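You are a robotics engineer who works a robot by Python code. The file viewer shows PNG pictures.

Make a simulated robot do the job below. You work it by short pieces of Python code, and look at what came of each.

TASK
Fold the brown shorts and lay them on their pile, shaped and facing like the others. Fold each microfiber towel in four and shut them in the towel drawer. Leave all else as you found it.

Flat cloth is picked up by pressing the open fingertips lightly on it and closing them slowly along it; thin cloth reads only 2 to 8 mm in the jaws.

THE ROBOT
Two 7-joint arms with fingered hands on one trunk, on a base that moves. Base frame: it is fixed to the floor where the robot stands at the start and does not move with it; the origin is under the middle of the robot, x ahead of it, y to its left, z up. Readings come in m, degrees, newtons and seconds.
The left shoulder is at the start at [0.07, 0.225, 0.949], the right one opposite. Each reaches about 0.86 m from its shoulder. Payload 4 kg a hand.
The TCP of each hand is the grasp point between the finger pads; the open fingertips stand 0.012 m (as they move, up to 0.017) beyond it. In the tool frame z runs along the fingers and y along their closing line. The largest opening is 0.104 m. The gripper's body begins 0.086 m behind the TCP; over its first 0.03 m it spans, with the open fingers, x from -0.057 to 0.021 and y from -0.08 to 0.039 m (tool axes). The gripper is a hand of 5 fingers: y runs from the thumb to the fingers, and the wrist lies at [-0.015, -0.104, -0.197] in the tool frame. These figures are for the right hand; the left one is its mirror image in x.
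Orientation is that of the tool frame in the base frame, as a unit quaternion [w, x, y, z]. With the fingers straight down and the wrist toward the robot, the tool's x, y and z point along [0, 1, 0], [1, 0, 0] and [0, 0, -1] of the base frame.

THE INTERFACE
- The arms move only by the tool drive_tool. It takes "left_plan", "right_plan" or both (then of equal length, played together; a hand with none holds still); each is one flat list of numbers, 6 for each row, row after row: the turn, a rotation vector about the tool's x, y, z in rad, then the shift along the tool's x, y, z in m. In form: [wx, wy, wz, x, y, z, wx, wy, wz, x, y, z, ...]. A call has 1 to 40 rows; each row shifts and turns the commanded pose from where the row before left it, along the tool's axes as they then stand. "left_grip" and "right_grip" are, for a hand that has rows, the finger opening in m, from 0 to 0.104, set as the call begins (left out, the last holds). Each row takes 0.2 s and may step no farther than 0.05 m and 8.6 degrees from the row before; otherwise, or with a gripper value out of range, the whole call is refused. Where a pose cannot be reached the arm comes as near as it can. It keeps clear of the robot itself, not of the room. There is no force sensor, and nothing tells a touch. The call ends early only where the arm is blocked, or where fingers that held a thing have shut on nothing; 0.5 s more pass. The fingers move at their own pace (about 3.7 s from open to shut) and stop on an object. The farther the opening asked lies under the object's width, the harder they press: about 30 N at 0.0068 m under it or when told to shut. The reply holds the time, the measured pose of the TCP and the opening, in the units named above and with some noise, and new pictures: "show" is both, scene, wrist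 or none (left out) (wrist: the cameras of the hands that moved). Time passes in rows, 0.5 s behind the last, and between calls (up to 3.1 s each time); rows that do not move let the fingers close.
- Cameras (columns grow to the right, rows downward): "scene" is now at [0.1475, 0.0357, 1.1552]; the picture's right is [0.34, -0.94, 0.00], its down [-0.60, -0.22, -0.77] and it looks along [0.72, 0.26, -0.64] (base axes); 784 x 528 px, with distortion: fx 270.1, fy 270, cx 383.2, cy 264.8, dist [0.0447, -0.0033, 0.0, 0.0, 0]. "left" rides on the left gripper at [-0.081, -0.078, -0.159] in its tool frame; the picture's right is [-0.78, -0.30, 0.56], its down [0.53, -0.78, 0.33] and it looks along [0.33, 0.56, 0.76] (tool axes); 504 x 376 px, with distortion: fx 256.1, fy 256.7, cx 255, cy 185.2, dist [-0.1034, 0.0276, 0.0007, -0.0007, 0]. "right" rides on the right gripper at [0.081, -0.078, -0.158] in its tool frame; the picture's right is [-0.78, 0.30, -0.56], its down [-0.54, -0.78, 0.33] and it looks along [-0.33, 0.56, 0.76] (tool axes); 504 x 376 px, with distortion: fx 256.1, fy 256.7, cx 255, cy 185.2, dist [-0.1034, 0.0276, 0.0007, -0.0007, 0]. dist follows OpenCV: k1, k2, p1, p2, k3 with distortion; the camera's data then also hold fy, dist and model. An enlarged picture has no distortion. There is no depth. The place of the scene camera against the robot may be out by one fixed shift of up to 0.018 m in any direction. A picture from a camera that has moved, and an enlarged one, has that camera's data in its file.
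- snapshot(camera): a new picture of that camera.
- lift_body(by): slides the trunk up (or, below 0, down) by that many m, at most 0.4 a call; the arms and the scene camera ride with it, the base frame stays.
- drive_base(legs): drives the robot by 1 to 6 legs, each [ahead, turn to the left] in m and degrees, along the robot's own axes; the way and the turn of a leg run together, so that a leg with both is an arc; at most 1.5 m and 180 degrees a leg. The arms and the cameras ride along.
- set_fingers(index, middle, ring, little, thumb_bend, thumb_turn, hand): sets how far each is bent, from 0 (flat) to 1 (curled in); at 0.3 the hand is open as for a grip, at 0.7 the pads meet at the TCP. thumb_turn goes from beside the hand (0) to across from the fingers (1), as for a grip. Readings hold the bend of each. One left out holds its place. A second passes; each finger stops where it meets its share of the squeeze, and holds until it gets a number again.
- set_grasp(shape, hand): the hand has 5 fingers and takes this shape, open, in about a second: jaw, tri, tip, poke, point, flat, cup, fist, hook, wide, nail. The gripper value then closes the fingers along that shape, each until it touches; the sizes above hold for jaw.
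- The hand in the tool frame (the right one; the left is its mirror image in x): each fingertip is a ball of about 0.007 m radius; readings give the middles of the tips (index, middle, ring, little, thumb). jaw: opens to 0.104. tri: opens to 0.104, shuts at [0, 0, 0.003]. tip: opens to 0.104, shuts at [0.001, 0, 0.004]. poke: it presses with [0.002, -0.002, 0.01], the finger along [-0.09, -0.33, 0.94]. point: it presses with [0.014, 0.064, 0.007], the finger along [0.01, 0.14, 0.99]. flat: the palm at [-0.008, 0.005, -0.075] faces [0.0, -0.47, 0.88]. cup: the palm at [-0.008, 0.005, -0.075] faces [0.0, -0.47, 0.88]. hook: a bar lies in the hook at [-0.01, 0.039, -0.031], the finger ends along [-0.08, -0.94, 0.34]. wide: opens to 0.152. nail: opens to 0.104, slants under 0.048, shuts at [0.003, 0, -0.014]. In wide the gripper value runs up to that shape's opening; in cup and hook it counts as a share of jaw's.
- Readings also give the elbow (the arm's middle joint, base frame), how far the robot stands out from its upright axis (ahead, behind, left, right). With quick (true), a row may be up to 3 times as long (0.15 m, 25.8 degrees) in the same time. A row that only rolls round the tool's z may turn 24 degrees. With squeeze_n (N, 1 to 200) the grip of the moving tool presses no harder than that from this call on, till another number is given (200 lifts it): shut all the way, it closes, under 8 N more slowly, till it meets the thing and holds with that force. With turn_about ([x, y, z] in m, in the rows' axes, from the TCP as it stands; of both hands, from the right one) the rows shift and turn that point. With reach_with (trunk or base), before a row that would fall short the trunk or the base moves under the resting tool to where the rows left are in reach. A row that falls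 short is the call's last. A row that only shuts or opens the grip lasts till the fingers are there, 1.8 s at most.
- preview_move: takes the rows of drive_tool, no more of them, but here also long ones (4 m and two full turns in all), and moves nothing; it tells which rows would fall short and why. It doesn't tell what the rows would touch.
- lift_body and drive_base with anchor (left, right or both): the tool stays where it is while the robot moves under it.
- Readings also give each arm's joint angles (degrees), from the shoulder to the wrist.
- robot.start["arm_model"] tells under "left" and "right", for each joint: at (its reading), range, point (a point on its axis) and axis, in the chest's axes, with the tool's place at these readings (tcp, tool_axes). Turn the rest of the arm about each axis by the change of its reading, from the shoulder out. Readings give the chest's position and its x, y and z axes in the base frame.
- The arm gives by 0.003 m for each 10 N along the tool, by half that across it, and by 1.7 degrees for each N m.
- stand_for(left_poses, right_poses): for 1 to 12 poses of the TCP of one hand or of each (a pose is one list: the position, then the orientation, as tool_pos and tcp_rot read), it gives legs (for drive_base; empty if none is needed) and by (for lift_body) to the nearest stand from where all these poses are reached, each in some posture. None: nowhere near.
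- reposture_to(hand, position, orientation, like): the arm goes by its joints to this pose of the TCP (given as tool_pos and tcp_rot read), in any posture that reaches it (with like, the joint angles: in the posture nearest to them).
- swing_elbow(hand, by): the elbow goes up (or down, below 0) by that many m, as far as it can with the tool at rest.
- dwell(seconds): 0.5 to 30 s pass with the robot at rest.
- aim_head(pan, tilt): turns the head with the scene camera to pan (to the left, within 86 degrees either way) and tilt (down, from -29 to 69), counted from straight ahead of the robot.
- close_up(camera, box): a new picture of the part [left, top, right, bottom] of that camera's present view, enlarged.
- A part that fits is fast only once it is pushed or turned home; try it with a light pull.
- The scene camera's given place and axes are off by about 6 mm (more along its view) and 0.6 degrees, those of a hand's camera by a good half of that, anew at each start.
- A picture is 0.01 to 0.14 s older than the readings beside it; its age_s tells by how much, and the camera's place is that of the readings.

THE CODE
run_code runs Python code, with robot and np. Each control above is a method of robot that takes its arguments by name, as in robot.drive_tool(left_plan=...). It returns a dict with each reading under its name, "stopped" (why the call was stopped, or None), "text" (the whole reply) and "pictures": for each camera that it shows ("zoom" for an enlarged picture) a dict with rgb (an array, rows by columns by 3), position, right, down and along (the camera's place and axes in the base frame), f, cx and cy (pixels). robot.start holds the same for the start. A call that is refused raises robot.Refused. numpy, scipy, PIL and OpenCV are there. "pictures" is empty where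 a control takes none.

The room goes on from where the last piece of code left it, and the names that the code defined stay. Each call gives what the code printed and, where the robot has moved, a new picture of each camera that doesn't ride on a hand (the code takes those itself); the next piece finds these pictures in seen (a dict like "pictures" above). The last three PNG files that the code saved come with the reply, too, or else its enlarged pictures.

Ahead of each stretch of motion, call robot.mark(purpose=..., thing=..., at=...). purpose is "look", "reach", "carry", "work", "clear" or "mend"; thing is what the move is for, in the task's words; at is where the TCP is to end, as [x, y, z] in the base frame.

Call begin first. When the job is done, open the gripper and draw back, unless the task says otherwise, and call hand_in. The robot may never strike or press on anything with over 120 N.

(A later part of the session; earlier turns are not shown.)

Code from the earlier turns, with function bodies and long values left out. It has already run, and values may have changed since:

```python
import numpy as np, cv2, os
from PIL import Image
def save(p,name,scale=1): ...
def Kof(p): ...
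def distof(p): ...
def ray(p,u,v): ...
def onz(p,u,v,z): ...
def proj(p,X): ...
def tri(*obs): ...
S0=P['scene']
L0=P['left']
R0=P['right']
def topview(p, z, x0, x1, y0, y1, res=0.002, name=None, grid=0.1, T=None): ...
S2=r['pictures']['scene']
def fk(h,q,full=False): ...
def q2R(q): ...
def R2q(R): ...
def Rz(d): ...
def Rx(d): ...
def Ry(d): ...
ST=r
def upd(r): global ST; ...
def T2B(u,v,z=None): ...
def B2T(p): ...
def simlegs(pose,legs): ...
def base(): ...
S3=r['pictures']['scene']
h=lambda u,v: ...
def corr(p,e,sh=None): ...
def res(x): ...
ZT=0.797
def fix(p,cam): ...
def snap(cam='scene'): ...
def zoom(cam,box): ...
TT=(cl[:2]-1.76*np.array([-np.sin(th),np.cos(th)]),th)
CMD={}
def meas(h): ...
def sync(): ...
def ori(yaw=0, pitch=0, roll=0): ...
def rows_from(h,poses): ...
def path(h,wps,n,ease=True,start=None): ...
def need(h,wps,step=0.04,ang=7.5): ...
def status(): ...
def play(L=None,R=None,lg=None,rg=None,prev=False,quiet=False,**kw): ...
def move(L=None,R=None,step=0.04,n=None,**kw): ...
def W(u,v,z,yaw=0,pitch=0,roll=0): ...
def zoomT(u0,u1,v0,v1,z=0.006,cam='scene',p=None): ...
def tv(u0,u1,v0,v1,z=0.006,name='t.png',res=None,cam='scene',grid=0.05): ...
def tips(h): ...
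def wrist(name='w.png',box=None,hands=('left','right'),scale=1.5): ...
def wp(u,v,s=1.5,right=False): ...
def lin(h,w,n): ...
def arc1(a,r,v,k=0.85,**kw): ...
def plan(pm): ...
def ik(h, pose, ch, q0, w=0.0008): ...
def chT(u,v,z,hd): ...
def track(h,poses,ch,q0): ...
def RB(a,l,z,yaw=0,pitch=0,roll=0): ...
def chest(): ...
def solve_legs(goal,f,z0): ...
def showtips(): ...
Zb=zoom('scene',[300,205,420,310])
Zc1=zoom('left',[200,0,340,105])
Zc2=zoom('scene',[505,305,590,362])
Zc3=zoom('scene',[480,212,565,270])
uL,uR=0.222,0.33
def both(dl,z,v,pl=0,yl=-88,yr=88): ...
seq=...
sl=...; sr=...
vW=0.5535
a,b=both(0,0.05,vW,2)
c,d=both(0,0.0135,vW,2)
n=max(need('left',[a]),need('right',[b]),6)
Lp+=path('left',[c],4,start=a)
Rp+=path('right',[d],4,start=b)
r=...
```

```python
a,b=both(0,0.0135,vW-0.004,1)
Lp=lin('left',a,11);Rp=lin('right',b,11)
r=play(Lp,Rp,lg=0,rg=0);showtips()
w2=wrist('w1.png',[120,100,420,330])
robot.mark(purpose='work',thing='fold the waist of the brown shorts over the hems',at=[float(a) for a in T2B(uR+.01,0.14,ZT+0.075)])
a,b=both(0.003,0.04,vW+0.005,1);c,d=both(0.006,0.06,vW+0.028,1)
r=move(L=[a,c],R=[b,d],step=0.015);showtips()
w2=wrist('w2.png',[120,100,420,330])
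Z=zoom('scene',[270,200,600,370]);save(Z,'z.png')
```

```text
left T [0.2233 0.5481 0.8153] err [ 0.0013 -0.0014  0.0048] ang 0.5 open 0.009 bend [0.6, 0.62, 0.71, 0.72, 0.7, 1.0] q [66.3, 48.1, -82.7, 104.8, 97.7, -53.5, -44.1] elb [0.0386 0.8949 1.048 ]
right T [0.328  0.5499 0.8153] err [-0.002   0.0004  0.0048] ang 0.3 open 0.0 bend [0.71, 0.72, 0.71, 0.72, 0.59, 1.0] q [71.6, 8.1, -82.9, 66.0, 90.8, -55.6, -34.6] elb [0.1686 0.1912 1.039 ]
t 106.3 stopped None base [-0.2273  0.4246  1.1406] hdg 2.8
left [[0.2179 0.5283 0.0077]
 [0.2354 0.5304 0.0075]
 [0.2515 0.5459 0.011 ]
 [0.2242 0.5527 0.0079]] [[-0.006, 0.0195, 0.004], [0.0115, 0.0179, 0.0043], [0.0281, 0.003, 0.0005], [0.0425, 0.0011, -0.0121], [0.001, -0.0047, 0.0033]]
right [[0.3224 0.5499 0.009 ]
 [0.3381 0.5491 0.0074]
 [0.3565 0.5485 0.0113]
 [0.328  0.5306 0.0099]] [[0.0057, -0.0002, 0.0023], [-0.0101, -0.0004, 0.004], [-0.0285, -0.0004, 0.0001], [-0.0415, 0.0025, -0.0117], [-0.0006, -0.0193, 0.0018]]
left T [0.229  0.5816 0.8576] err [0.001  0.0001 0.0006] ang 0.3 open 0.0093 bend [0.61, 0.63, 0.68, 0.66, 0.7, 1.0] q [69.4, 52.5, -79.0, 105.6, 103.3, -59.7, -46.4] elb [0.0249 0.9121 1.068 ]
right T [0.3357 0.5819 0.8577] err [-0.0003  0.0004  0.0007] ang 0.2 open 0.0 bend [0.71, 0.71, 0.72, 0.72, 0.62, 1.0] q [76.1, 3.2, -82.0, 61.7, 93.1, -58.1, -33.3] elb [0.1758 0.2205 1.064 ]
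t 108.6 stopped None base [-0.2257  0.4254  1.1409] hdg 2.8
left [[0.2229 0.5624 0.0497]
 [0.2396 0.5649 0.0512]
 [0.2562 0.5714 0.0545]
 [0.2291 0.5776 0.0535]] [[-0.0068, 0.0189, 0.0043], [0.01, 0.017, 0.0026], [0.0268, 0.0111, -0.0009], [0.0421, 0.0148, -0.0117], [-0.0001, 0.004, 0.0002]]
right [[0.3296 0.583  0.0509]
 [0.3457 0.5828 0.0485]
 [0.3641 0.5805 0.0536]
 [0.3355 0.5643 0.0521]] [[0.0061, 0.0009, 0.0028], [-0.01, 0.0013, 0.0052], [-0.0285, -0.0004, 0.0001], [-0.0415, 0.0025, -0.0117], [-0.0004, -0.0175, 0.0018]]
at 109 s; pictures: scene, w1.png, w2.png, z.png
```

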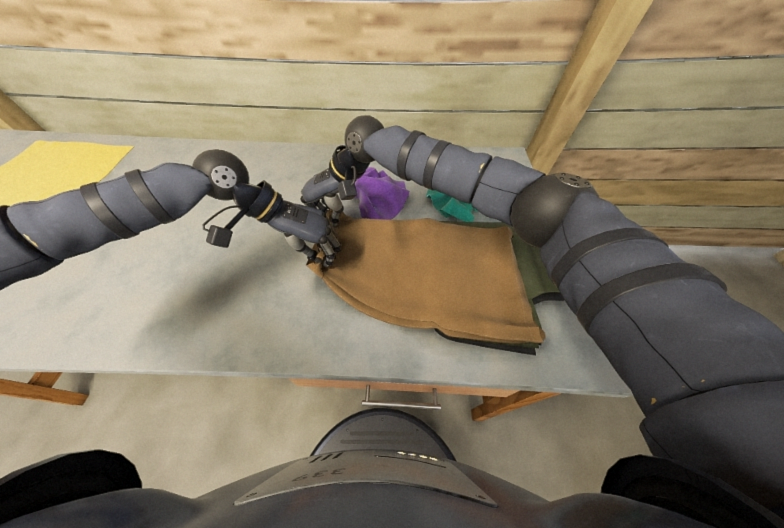

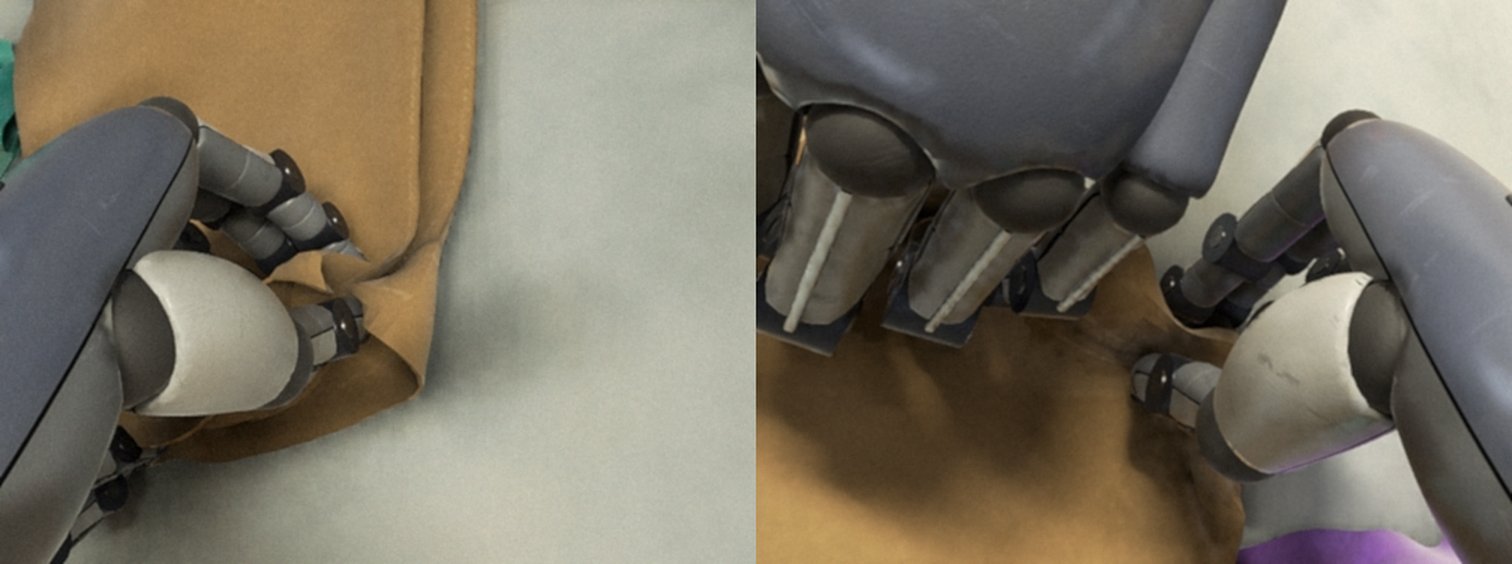

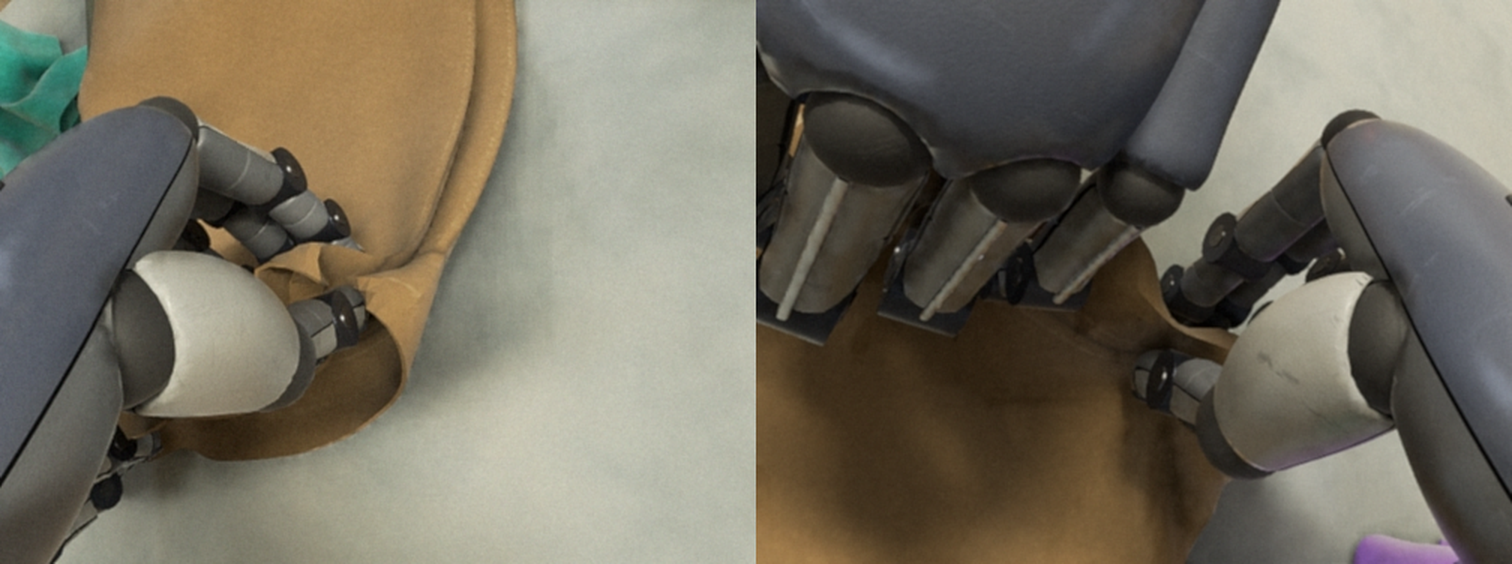

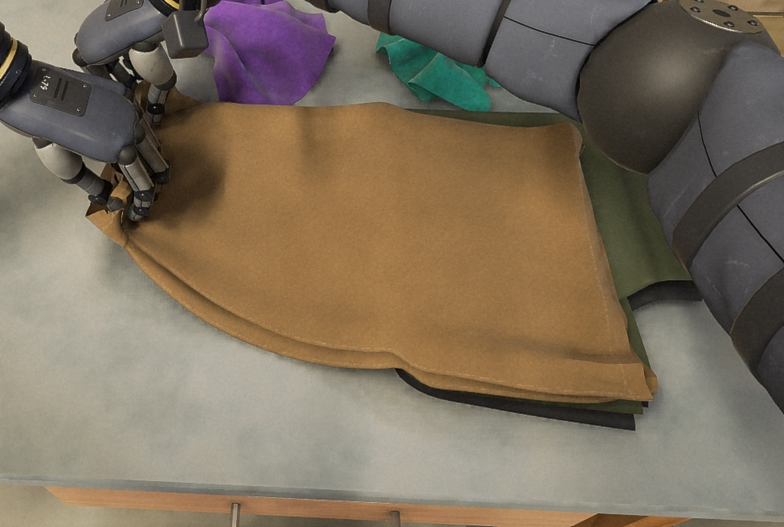

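```python
ws=[both(0.007,0.10,0.555,1),both(0.009,0.19,0.465,0),both(0.01,0.268,0.355,0)]
Lw=[w[0] for w in ws];Rw=[w[1] for w in ws]
r=move(L=Lw,R=Rw,step=0.03,prev=True)
if 'every row is in reach' in r['text']:
    r=move(L=Lw,R=Rw,step=0.03)
    Z=zoom('scene',[270,120,600,370]);save(Z,'z.png')
    w2=wrist('w2.png')
    ch=chT(-0.226,0.425,1.14,2.8-25)
    ws=[both(0.01,0.268,0.355,0),both(0.01,0.17,0.24,-8),both(0.01,0.078,0.145,-12),both(0.01,0.08,0.06,0)]
    track('left',[w[0] for w in ws],ch,ST['left_joint angles']);track('right',[w[1] for w in ws],ch,ST['right_joint angles'])
```

```text
every row is in reach
left fingertips at the last pose, as now bent (base frame): [[0.835, 0.319, 1.062], [0.852, 0.324, 1.063], [0.867, 0.334, 1.067], [0.884, 0.332, 1.078], [0.839, 0.335, 1.066]]
right fingertips at the last pose, as now bent (base frame): [[0.938, 0.354, 1.062], [0.954, 0.356, 1.06], [0.972, 0.357, 1.064], [0.986, 0.361, 1.077], [0.946, 0.337, 1.063]]
left T [0.2329 0.3554 1.0652] err [0.0009 0.0004 0.0002] ang 0.2 open 0.0093 bend [0.61, 0.63, 0.68, 0.66, 0.7, 1.0] q [96.0, 16.4, -75.6, 92.8, 104.8, -69.7, -13.1] elb [0.149  0.7426 1.177 ]
right T [0.3391 0.3548 1.0649] err [-0.0009 -0.0002 -0.0001] ang 0.2 open 0.0 bend [0.7, 0.71, 0.72, 0.72, 0.63, 1.0] q [91.3, 34.7, -69.6, 81.0, 110.3, -81.4, -36.5] elb [0.1443 0.0442 1.151 ]
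t 112.4 stopped None base [-0.2256  0.4255  1.1379] hdg 2.8
left [0.23 0.36 1.06] [ 96.  52. -73. 116. 102. -70.   1.] err 0.000 0.0 elb [0.22 0.75 1.17]
left [0.23 0.24 0.97] [ 91.  29. -84. 102.  88. -67.   8.] err 0.000 0.0 elb [0.25 0.63 1.15]
left [0.23 0.15 0.88] [ 84.  10. -91.  80.  82. -63.   5.] err 0.000 0.0 elb [0.24 0.52 1.11]
left [0.23 0.06 0.88] [ 81.   2. -88.  69.  79. -51.   2.] err 0.000 0.0 elb [0.22 0.47 1.09]
right [0.34 0.36 1.06] [ 96.  -9. -71.  41. 112. -87. -57.] err 0.000 0.0 elb [0.08 0.13 1.18]
right [0.34 0.24 0.97] [ 82.   7. -69.  47. 113. -85. -71.] err 0.000 0.0 elb [0.05 0.05 1.1 ]
right [0.34 0.15 0.88] [ 77.   7. -68.  26. 115. -90. -94.] err 0.000 0.0 elb [0.04 0.05 1.07]
right [0.34 0.06 0.88] [  83.    3.  -72.    7.  107.  -95. -106.] err 0.003 0.4 elb [0.06 0.07 1.11]
at 113 s; pictures: scene, z.png, w2.png
```

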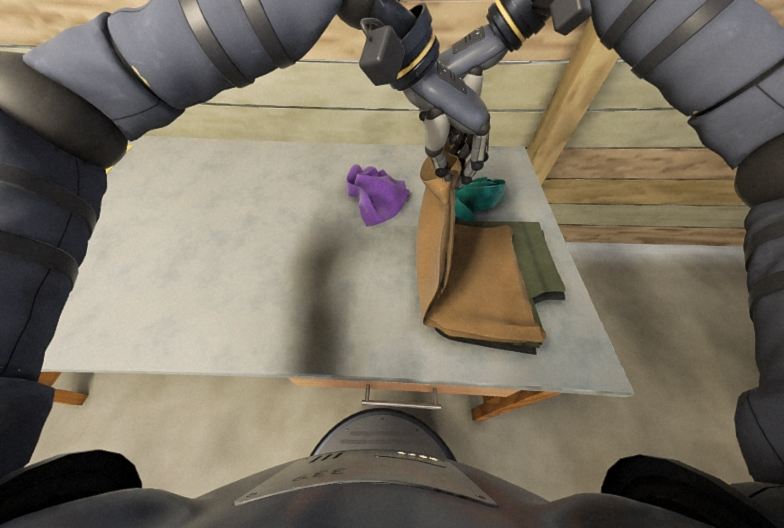

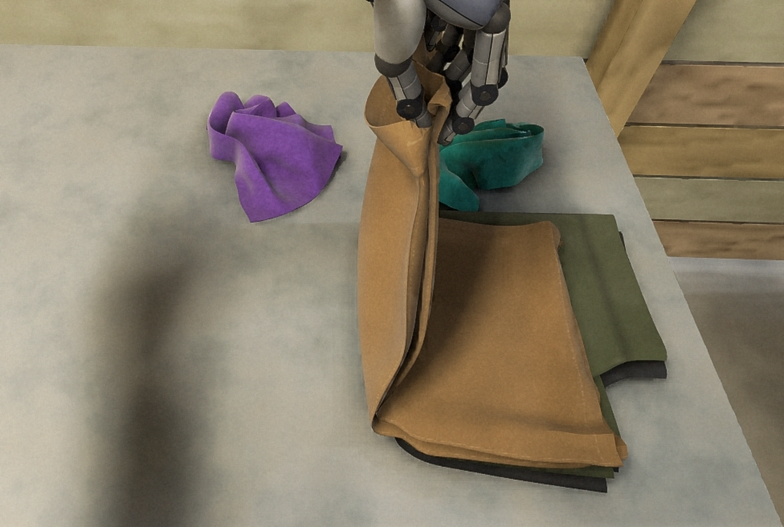

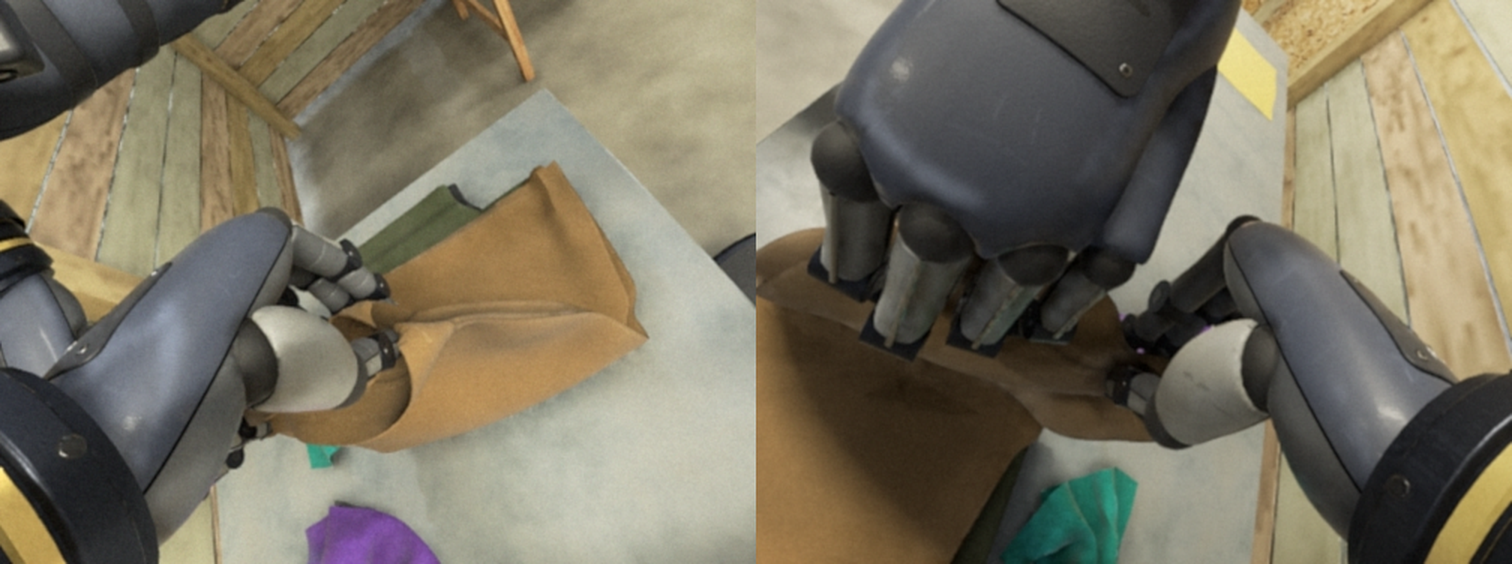

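```python
r=upd(robot.drive_base(legs=[[0,-16]],anchor='both'));status();sync()
ws=[both(0.01,0.245,0.315,-3),both(0.01,0.17,0.235,-8),both(0.01,0.088,0.15,-12)]
Lw=[w[0] for w in ws];Rw=[w[1] for w in ws]
a,b=both(0.01,0.08,0.06,0)
r=move(L=Lw+[a],R=Rw+[b],step=0.03,prev=True)
if 'every row is in reach' in r['text']:
    r=move(L=Lw,R=Rw,step=0.028)
    Z=zoom('scene',[250,170,560,380]);save(Z,'z.png')
    w2=wrist('w2.png')
```

```text
left T [0.2331 0.3558 1.0651] err [0.0011 0.0008 0.0001] ang 0.2 open 0.0093 bend [0.61, 0.63, 0.69, 0.66, 0.7, 1.0] q [96.1, 38.9, -75.5, 108.4, 102.6, -68.8, -3.2] elb [0.1972 0.7549 1.175 ]
right T [0.3397 0.3563 1.065 ] err [-0.0003  0.0013  0.    ] ang 0.2 open 0.0 bend [0.7, 0.71, 0.72, 0.72, 0.63, 1.0] q [93.1, 8.3, -70.6, 59.6, 110.1, -83.7, -47.3] elb [0.1041 0.0874 1.166 ]
t 116.5 stopped None base [-0.2256  0.4251  1.1413] hdg -13.1
every row is in reach
left fingertips at the last pose, as now bent (base frame): [[0.876, 0.027, 0.873], [0.893, 0.032, 0.874], [0.909, 0.042, 0.878], [0.925, 0.04, 0.889], [0.88, 0.043, 0.877]]
right fingertips at the last pose, as now bent (base frame): [[0.98, 0.064, 0.873], [0.999, 0.064, 0.872], [1.015, 0.065, 0.876], [1.029, 0.069, 0.889], [0.988, 0.047, 0.875]]
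left T [0.2316 0.1496 0.8851] err [-0.0004 -0.0004  0.0001] ang 0.2 open 0.0093 bend [0.61, 0.63, 0.69, 0.66, 0.7, 1.0] q [85.1, -2.8, -90.8, 70.2, 86.4, -62.9, -2.1] elb [0.2036 0.5185 1.113 ]
right T [0.3396 0.1502 0.885 ] err [-0.0004  0.0002  0.    ] ang 0.2 open 0.0 bend [0.7, 0.71, 0.72, 0.72, 0.63, 1.0] q [70.8, 27.9, -63.5, 51.9, 114.6, -85.1, -82.7] elb [ 0.0386 -0.0093  1.051 ]
t 120.1 stopped None base [-0.2258  0.425   1.1415] hdg -13.1
at 120 s; pictures: scene, z.png, w2.png
```

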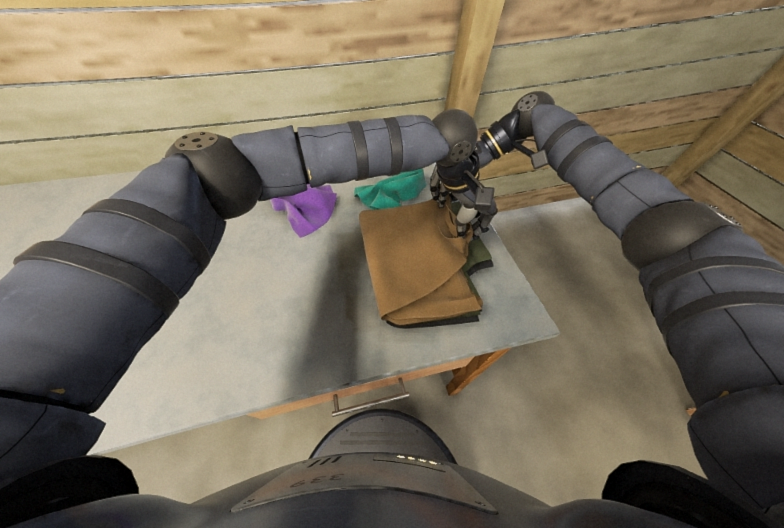

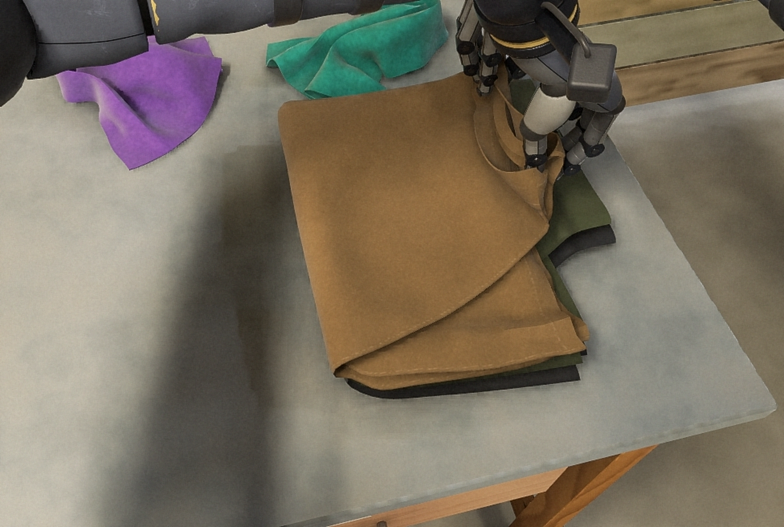

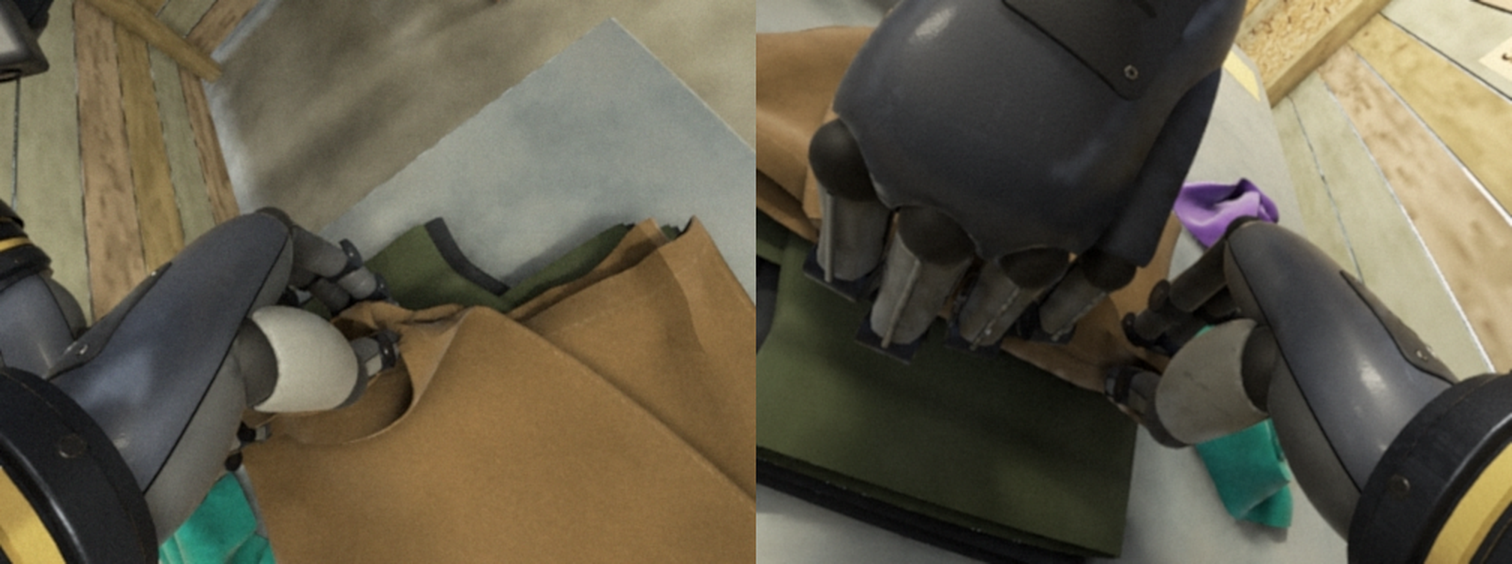

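```python
topview(Z,ZT+0.05,0.0,0.45,0.0,0.45,0.0005,'t.png',T=TT,grid=0.05);
for n,uv,z in [('fold far',(280,104),.055),('fold near',(333,372),.04),('mid',(305,240),.05)]: print(n,B2T(onz(Z,*uv,ZT+z)))
```

```text
fold far [0.3786 0.3424 0.852 ]
fold near [0.1039 0.3506 0.837 ]
mid [0.2204 0.3489 0.847 ]
at 120 s; pictures: t.png
```

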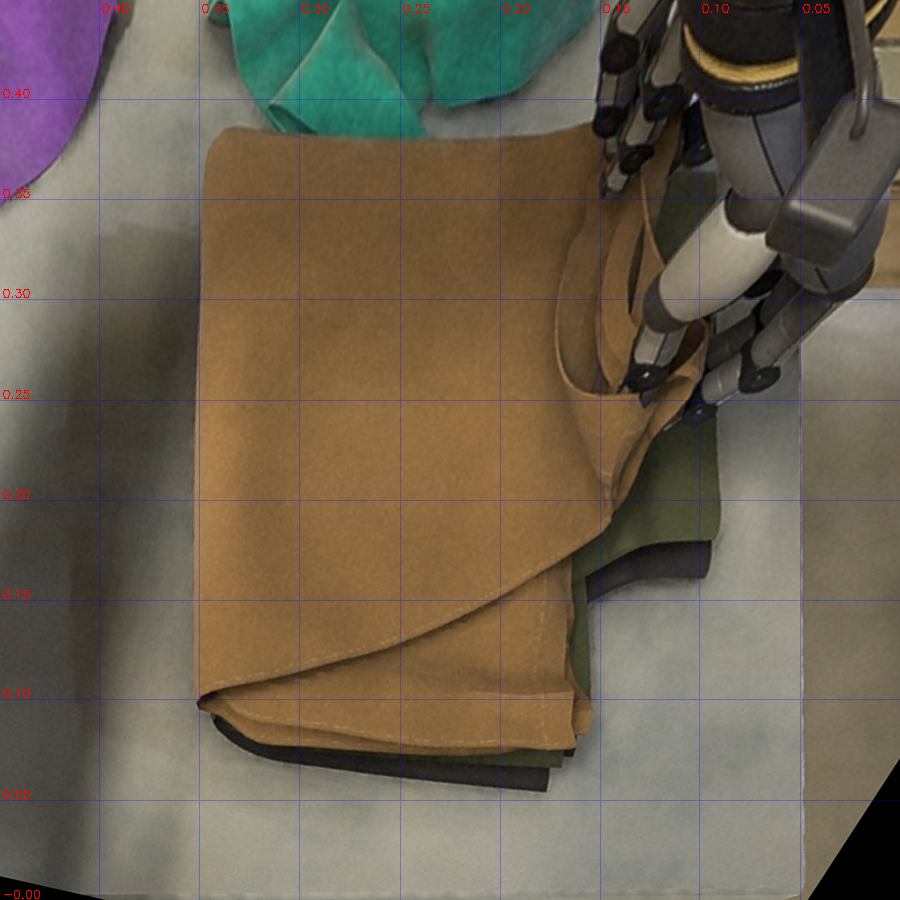

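```python
robot.mark(purpose='clear',thing='waistband of the brown shorts, brushing it flat',at=[float(a) for a in T2B(uR+.01,0.06,ZT+0.16)])
a,b=both(0.01,0.081,0.137,-8);c,d=both(0.01,0.076,0.062,0)
Lp=lin('left',a,6);Rp=lin('right',b,6)
Lp+=path('left',[c],8,False,a);Rp+=path('right',[d],8,False,b)
Lp+=path('left',[W(0.23,0.062,0.115,-88),W(0.16,0.25,0.19,-75),W(0.10,0.52,0.2,-60)],15,start=c)
Rp+=path('right',[W(0.335,0.06,0.115,88),W(0.27,0.0,0.17,72),W(0.16,-0.05,0.2,50)],15,start=d)
r=play(Lp,Rp,prev=True)
if 'every row is in reach' in r['text']:
    r=play(Lp,Rp,lg=0.05,rg=0.05)
    Z=zoom('scene',[330,180,530,345]);save(Z,'z.png')
    topview(Z,ZT+0.05,0.0,0.45,0.0,0.45,0.0005,'t.png',T=TT,grid=0.05);
    w2=wrist('w2.png')
```

```text
left hand would fall short: row 25, 26, 27, 28, 29 (row 25: joint 4 at its end (1 is at the shoulder); short by 0.011 m and 1.0 degrees; the last pose is in reach with the trunk moved by -0.15 m; with reach_with the robot looks for a place from which the rows are in reach)
left fingertips at the last pose, as now bent (base frame): [[0.69, 0.465, 0.993], [0.702, 0.477, 0.994], [0.712, 0.493, 0.998], [0.727, 0.499, 1.009], [0.686, 0.48, 0.997]]
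right fingertips at the last pose, as now bent (base frame): [[0.82, -0.066, 0.993], [0.835, -0.077, 0.992], [0.849, -0.087, 0.996], [0.861, -0.092, 1.009], [0.816, -0.083, 0.995]]
at 120 s; pictures: scene
```

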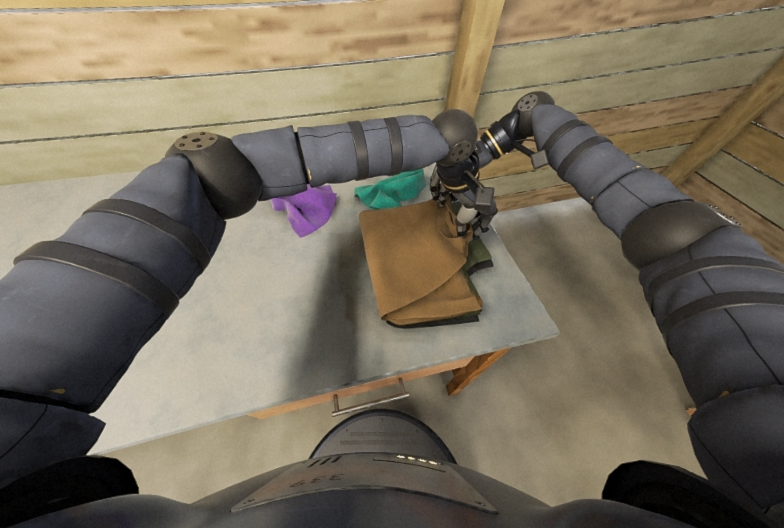

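```python
Lp=lin('left',a,6);Rp=lin('right',b,6)
Lp+=path('left',[c],8,False,a);Rp+=path('right',[d],8,False,b)
Lp+=path('left',[W(0.23,0.062,0.115,-88),W(0.225,0.25,0.17,-75),W(0.22,0.56,0.17,-50)],16,start=c)
Rp+=path('right',[W(0.335,0.06,0.115,88),W(0.27,0.0,0.16,72),W(0.17,-0.06,0.17,45)],16,start=d)
r=play(Lp,Rp,prev=True)
if 'every row is in reach' in r['text']:
    r=play(Lp,Rp,lg=0.05,rg=0.05)
    Z=zoom('scene',[330,180,530,345]);save(Z,'z.png')
    topview(Z,ZT+0.05,0.0,0.45,0.0,0.45,0.0005,'t.png',T=TT,grid=0.05);
    w2=wrist('w2.png')
```

```text
every row is in reach
left fingertips at the last pose, as now bent (base frame): [[0.807, 0.523, 0.963], [0.817, 0.537, 0.964], [0.823, 0.555, 0.968], [0.837, 0.563, 0.979], [0.8, 0.537, 0.967]]
right fingertips at the last pose, as now bent (base frame): [[0.832, -0.074, 0.963], [0.846, -0.087, 0.962], [0.859, -0.097, 0.966], [0.871, -0.104, 0.979], [0.827, -0.091, 0.965]]
Traceback (most recent call last):
  File "code53", line 7, in <module>
    r=play(Lp,Rp,lg=0.05,rg=0.05)
  File "code15", line 38, in play
    r=upd(robot.drive_tool(**a,**kw))
          ~~~~~~~~~~~~~~~~^^^^^^^^^^
Refused: row 20 steps farther than a row can; nothing moved
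at 120 s; pictures: scene
```

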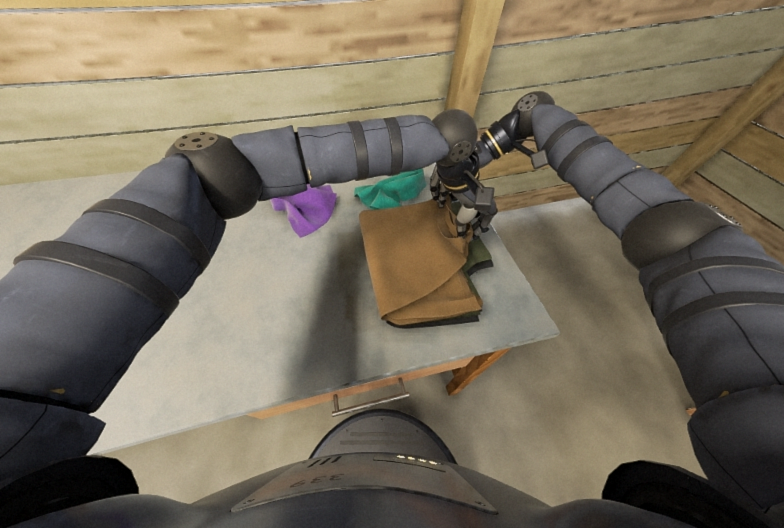

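```python
Lp=lin('left',a,6);Rp=lin('right',b,6)
Lp+=path('left',[c],8,False,a);Rp+=path('right',[d],8,False,b)
Lp+=path('left',[W(0.23,0.062,0.14,-85)],4,start=c)
Rp+=path('right',[W(0.33,0.05,0.14,83)],4,start=d)
r=play(Lp,Rp,lg=0.05,rg=0.05)
Z=zoom('scene',[330,180,530,345]);save(Z,'z.png')
topview(Z,ZT+0.05,0.0,0.45,0.0,0.45,0.0005,'t.png',T=TT,grid=0.05);
w2=wrist('w2.png')
```

```text
left T [0.229  0.0619 0.9371] err [-0.001  -0.0001  0.0001] ang 0.1 open 0.0496 bend [0.5, 0.51, 0.51, 0.51, 0.52, 1.0] q [86.9, -11.3, -86.6, 60.4, 85.5, -54.9, -0.5] elb [0.185  0.4738 1.126 ]
right T [0.3301 0.0504 0.9367] err [ 0.0001  0.0004 -0.0003] ang 0.2 open 0.0502 bend [0.51, 0.51, 0.51, 0.51, 0.51, 1.0] q [80.2, 34.7, -68.6, 51.6, 110.2, -90.9, -79.4] elb [ 0.0239 -0.0415  1.101 ]
t 124.3 stopped None base [-0.226   0.4249  1.1417] hdg -13.1
at 124 s; pictures: scene, z.png, t.png, w2.png
```

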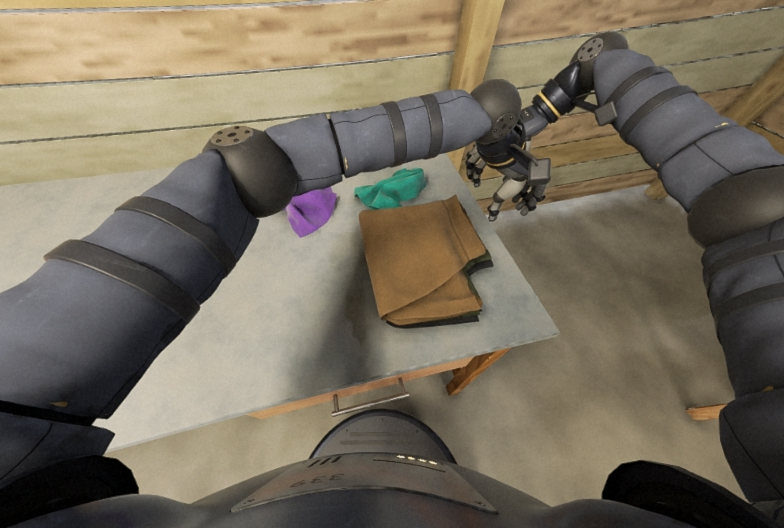

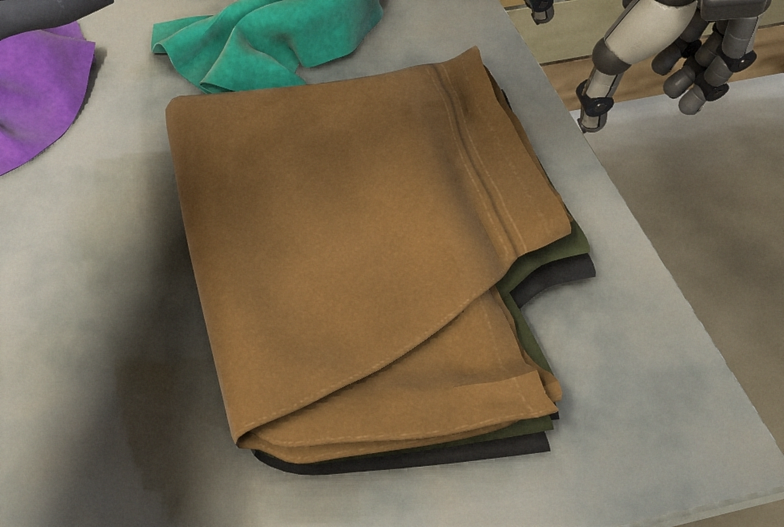

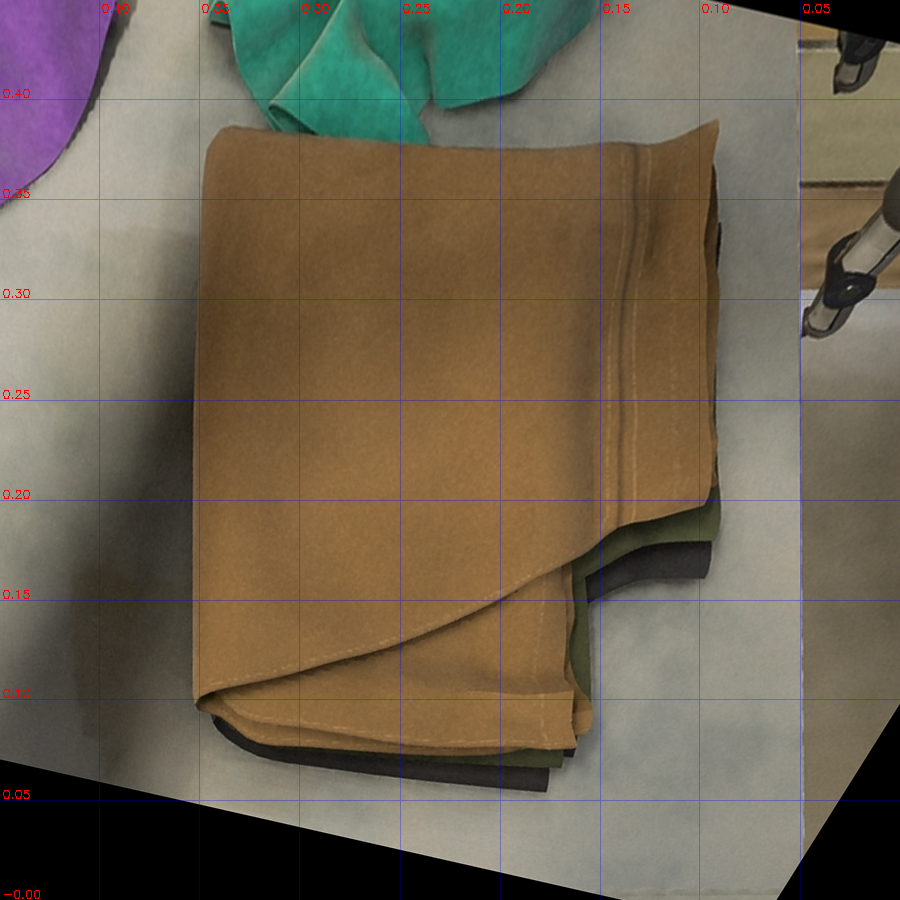

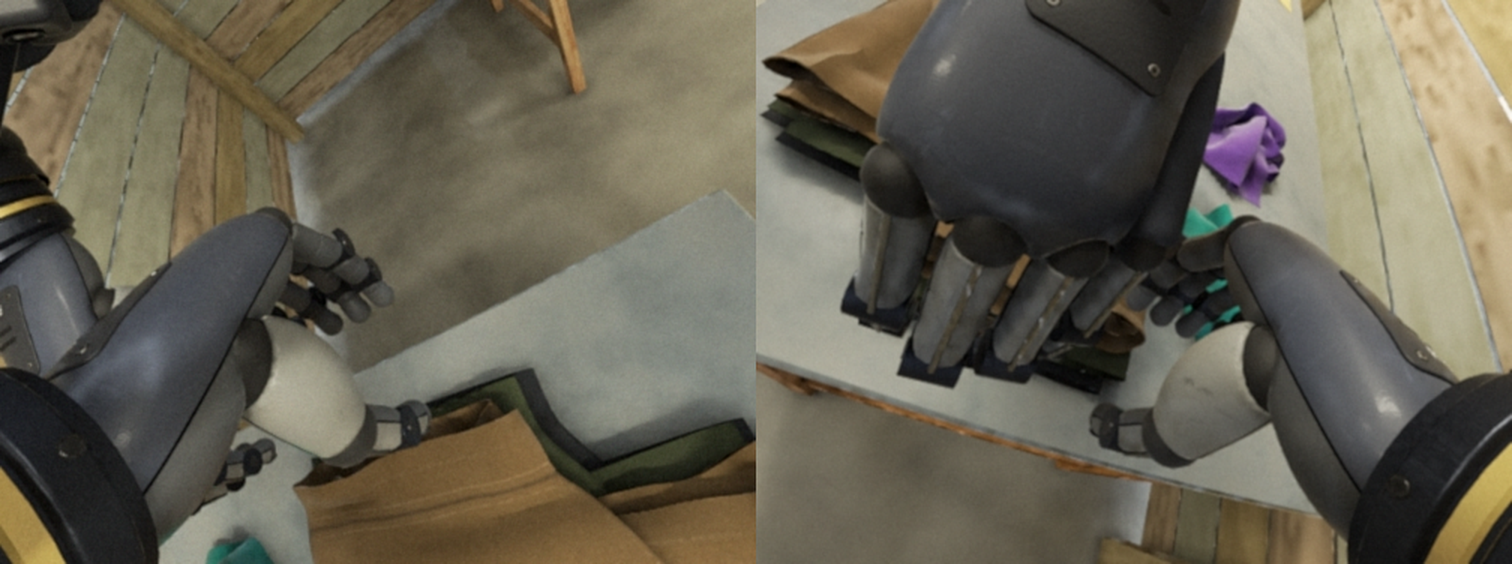

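```python
Zh=zoom('scene',[235,335,475,440]);save(Zh,'a.png')
print(Zh['rgb'].shape)
for f in sorted(os.listdir('pics'))[:12]: print(f)
S0f=fix(S0,'scene');L0f=fix(L0,'left');R0f=fix(R0,'right');S2f=fix(S2,'scene');S3f=fix(S3,'scene')
im=np.hstack([np.array(Image.fromarray(L0['rgb'][80:200,280:400]).resize((600,600),Image.LANCZOS)),np.array(Image.fromarray(S2['rgb'][195:255,430:490]).resize((600,600),Image.LANCZOS))])
save(im,'b.png')
```

```text
(527, 784, 3)
000_left.json
000_left.png
000_right.json
000_right.png
000_scene.json
000_scene.png
001_scene.json
001_scene.png
002_zoom.json
002_zoom.png
003_zoom.json
003_zoom.png
at 124 s; pictures: a.png, b.png
```

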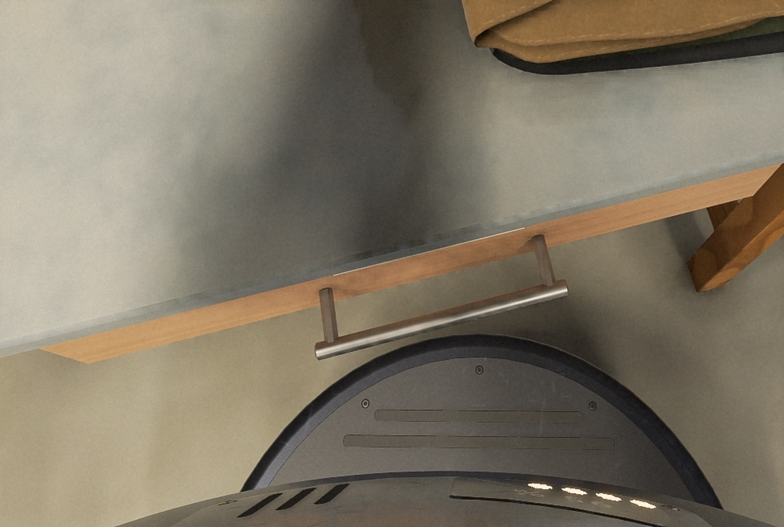

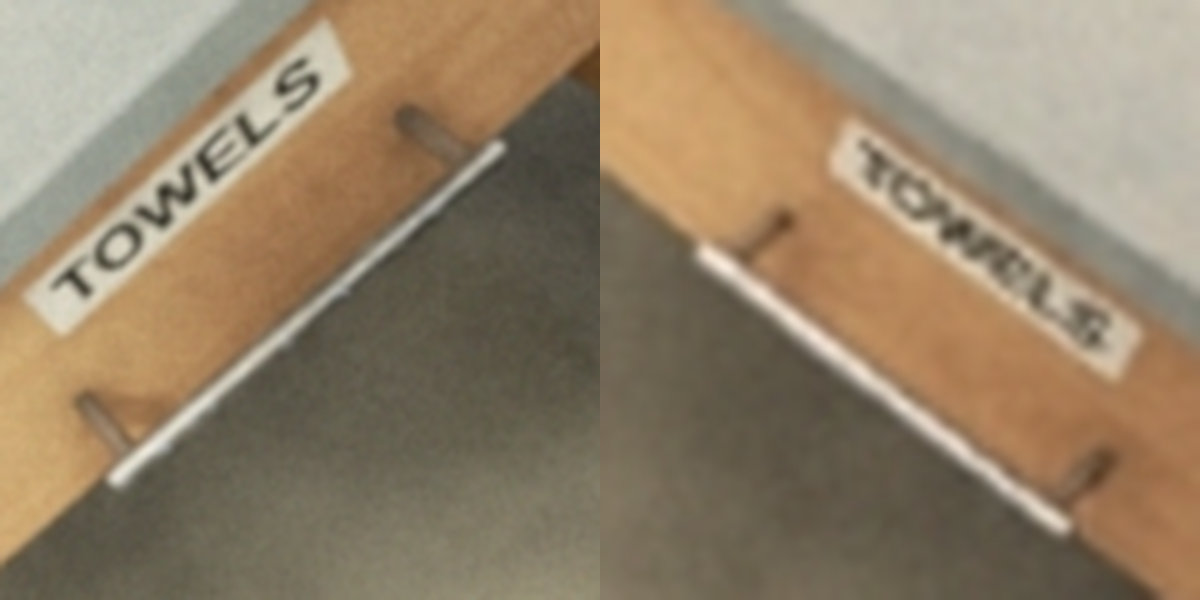

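```python
l=lambda u,v:(280+(u+.5)/5-.5,80+(v+.5)/5-.5); s2=lambda u,v:(430+(u-600+.5)/10-.5,195+(v+.5)/10-.5)
for n,a,b,c in [('bar left',(316,351),(110,481),(699,250)),('bar right',(567,289),(501,143),(1070,525)),('foot left',(325,290),(84,398),(785,214)),('foot right',(537,238),(405,117),(1108,455))]:
    X,e=tri((Zh,*a),(L0f,*l(*b)),(S2f,*s2(*c)));print(n,B2T(X),np.round(e,4))
for uv in [(0,351),(200,290),(784,157)]: print(B2T(onz(Zh,*uv,0.801)))
```

```text
bar left [-0.014   0.4762  0.6982] [0.001  0.0016 0.0013]
bar right [-0.0153  0.3171  0.7045] [0.0018 0.0013 0.0005]
foot left [0.0187 0.4661 0.699 ] [0.0015 0.0015 0.0009]
foot right [0.0193 0.3271 0.6993] [0.002  0.0012 0.0009]
[0.0064 0.62   0.801 ]
[0.0129 0.5192 0.801 ]
[0.0102 0.1907 0.801 ]
at 124 s; pictures: none, as the robot has not moved
```

```python
HB=np.array([-0.0147,0.392,0.7005-ZT]);PI=62
def HP(du,back=0.,dz=0.):
    R=ori(0,PI);p=T2B(HB[0]+du,HB[1],ZT+HB[2]+dz)+R[:,2]*(0.006-back);return (p,R)
robot.mark(purpose='reach',thing='handle of the towel drawer',at=[float(a) for a in HP(0)[0]])
r=upd(robot.drive_base(legs=[[-0.43,0]]));sync();status()
Lw=[RB(0.44,0.05,0.15,-60),RB(0.42,0.30,0.12,-25)]
Rw=[W(-0.10,0.22,0.08,45,25),HP(0,0.07)]
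n=max(need('left',Lw),need('right',Rw));print(n)
Lp=path('left',Lw,n);Rp=path('right',Rw,n)
r=play(Lp,Rp,prev=True)
r=play(None,Rp[1::2]+[Rp[-1]]+path('right',[HP(0)],3,start=Rp[-1])+path('right',[HP(-0.29)],10,False,start=HP(0)),prev=True)
```

```text
left T [-0.182   0.1594  0.9376] err [0. 0. 0.] ang 0.0 open 0.0496 bend [0.5, 0.51, 0.51, 0.51, 0.52, 1.0] q [86.9, -11.4, -86.5, 60.1, 85.6, -55.0, -0.7] elb [-0.2284  0.5707  1.125 ]
right T [-0.0815  0.1485  0.9372] err [0. 0. 0.] ang 0.0 open 0.0502 bend [0.51, 0.51, 0.51, 0.51, 0.51, 1.0] q [80.2, 34.8, -68.5, 51.6, 110.2, -90.9, -79.4] elb [-0.3866  0.055   1.101 ]
t 127.2 stopped None base [-0.6395  0.5202  1.1417] hdg -12.8
21
every row is in reach
left fingertips at the last pose, as now bent (base frame): [[0.421, 0.622, 0.913], [0.429, 0.638, 0.913], [0.437, 0.652, 0.917], [0.447, 0.664, 0.929], [0.367, 0.66, 0.914]]
right fingertips at the last pose, as now bent (base frame): [[0.551, 0.341, 0.757], [0.554, 0.324, 0.758], [0.552, 0.308, 0.759], [0.545, 0.291, 0.767], [0.52, 0.331, 0.699]]
right hand would fall short: row 5, 6, 7, 8, 9, 10, 11, 12, 13, 14, 15, 16, 17, 18, 19, 20, 21, 22, 23, 24 (row 5: the arm would meet the other arm; short by 0.034 m and 13.0 degrees; another posture of the arm reaches the last pose; with reach_with the robot looks for a place from which the rows are in reach)
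right fingertips at the last pose, as now bent (base frame): [[0.325, 0.309, 0.724], [0.328, 0.292, 0.725], [0.327, 0.276, 0.727], [0.32, 0.258, 0.734], [0.294, 0.298, 0.667]]
at 127 s; pictures: scene
```

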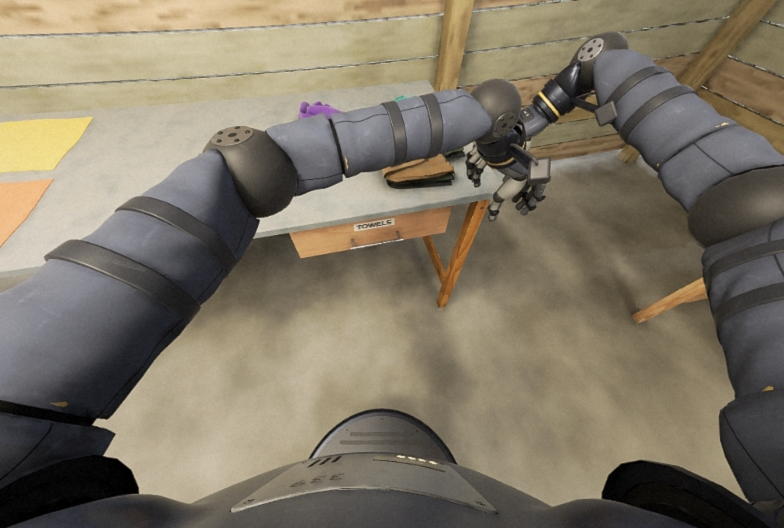

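```python
r=play(Lp,Rp,rg=0.042)
r=play(None,path('right',[HP(0)],3)+path('right',[HP(-0.29)],10,False,start=HP(0)),prev=True)
wR=snap('right');im=wR['rgb'].copy()
for v in (0.317,0.396,0.476):
    u_,v_=proj(wR,T2B(HB[0],v,ZT+HB[2]))[0];cv2.circle(im,(int(round(u_)),int(round(v_))),2,(255,0,0),-1)
save(im,'a.png',2)
Z=zoom('scene',[290,190,470,310]);save(Z,'z.png')
```

```text
left T [-0.1625  0.72    0.9163] err [ 0.0009  0.0003 -0.0007] ang 0.4 open 0.0496 bend [0.5, 0.51, 0.51, 0.51, 0.52, 1.0] q [81.5, 89.6, -87.6, 132.4, 72.3, -50.6, 23.1] elb [-0.4264  1.0408  1.139 ]
right T [-0.0706  0.3917  0.7304] err [ 0.0006 -0.0003 -0.0001] ang 0.3 open 0.0425 bend [0.54, 0.54, 0.53, 0.54, 0.53, 1.0] q [0.4, -7.4, -20.1, 75.0, 17.0, 22.7, -23.8] elb [-0.5896  0.3288  0.815 ]
t 132.2 stopped None base [-0.6384  0.5202  1.1417] hdg -12.8
every row is in reach
right fingertips at the last pose, as now bent (base frame): [[0.323, 0.308, 0.721], [0.325, 0.292, 0.721], [0.325, 0.275, 0.723], [0.317, 0.258, 0.731], [0.296, 0.299, 0.671]]
at 132 s; pictures: scene, a.png, z.png
```

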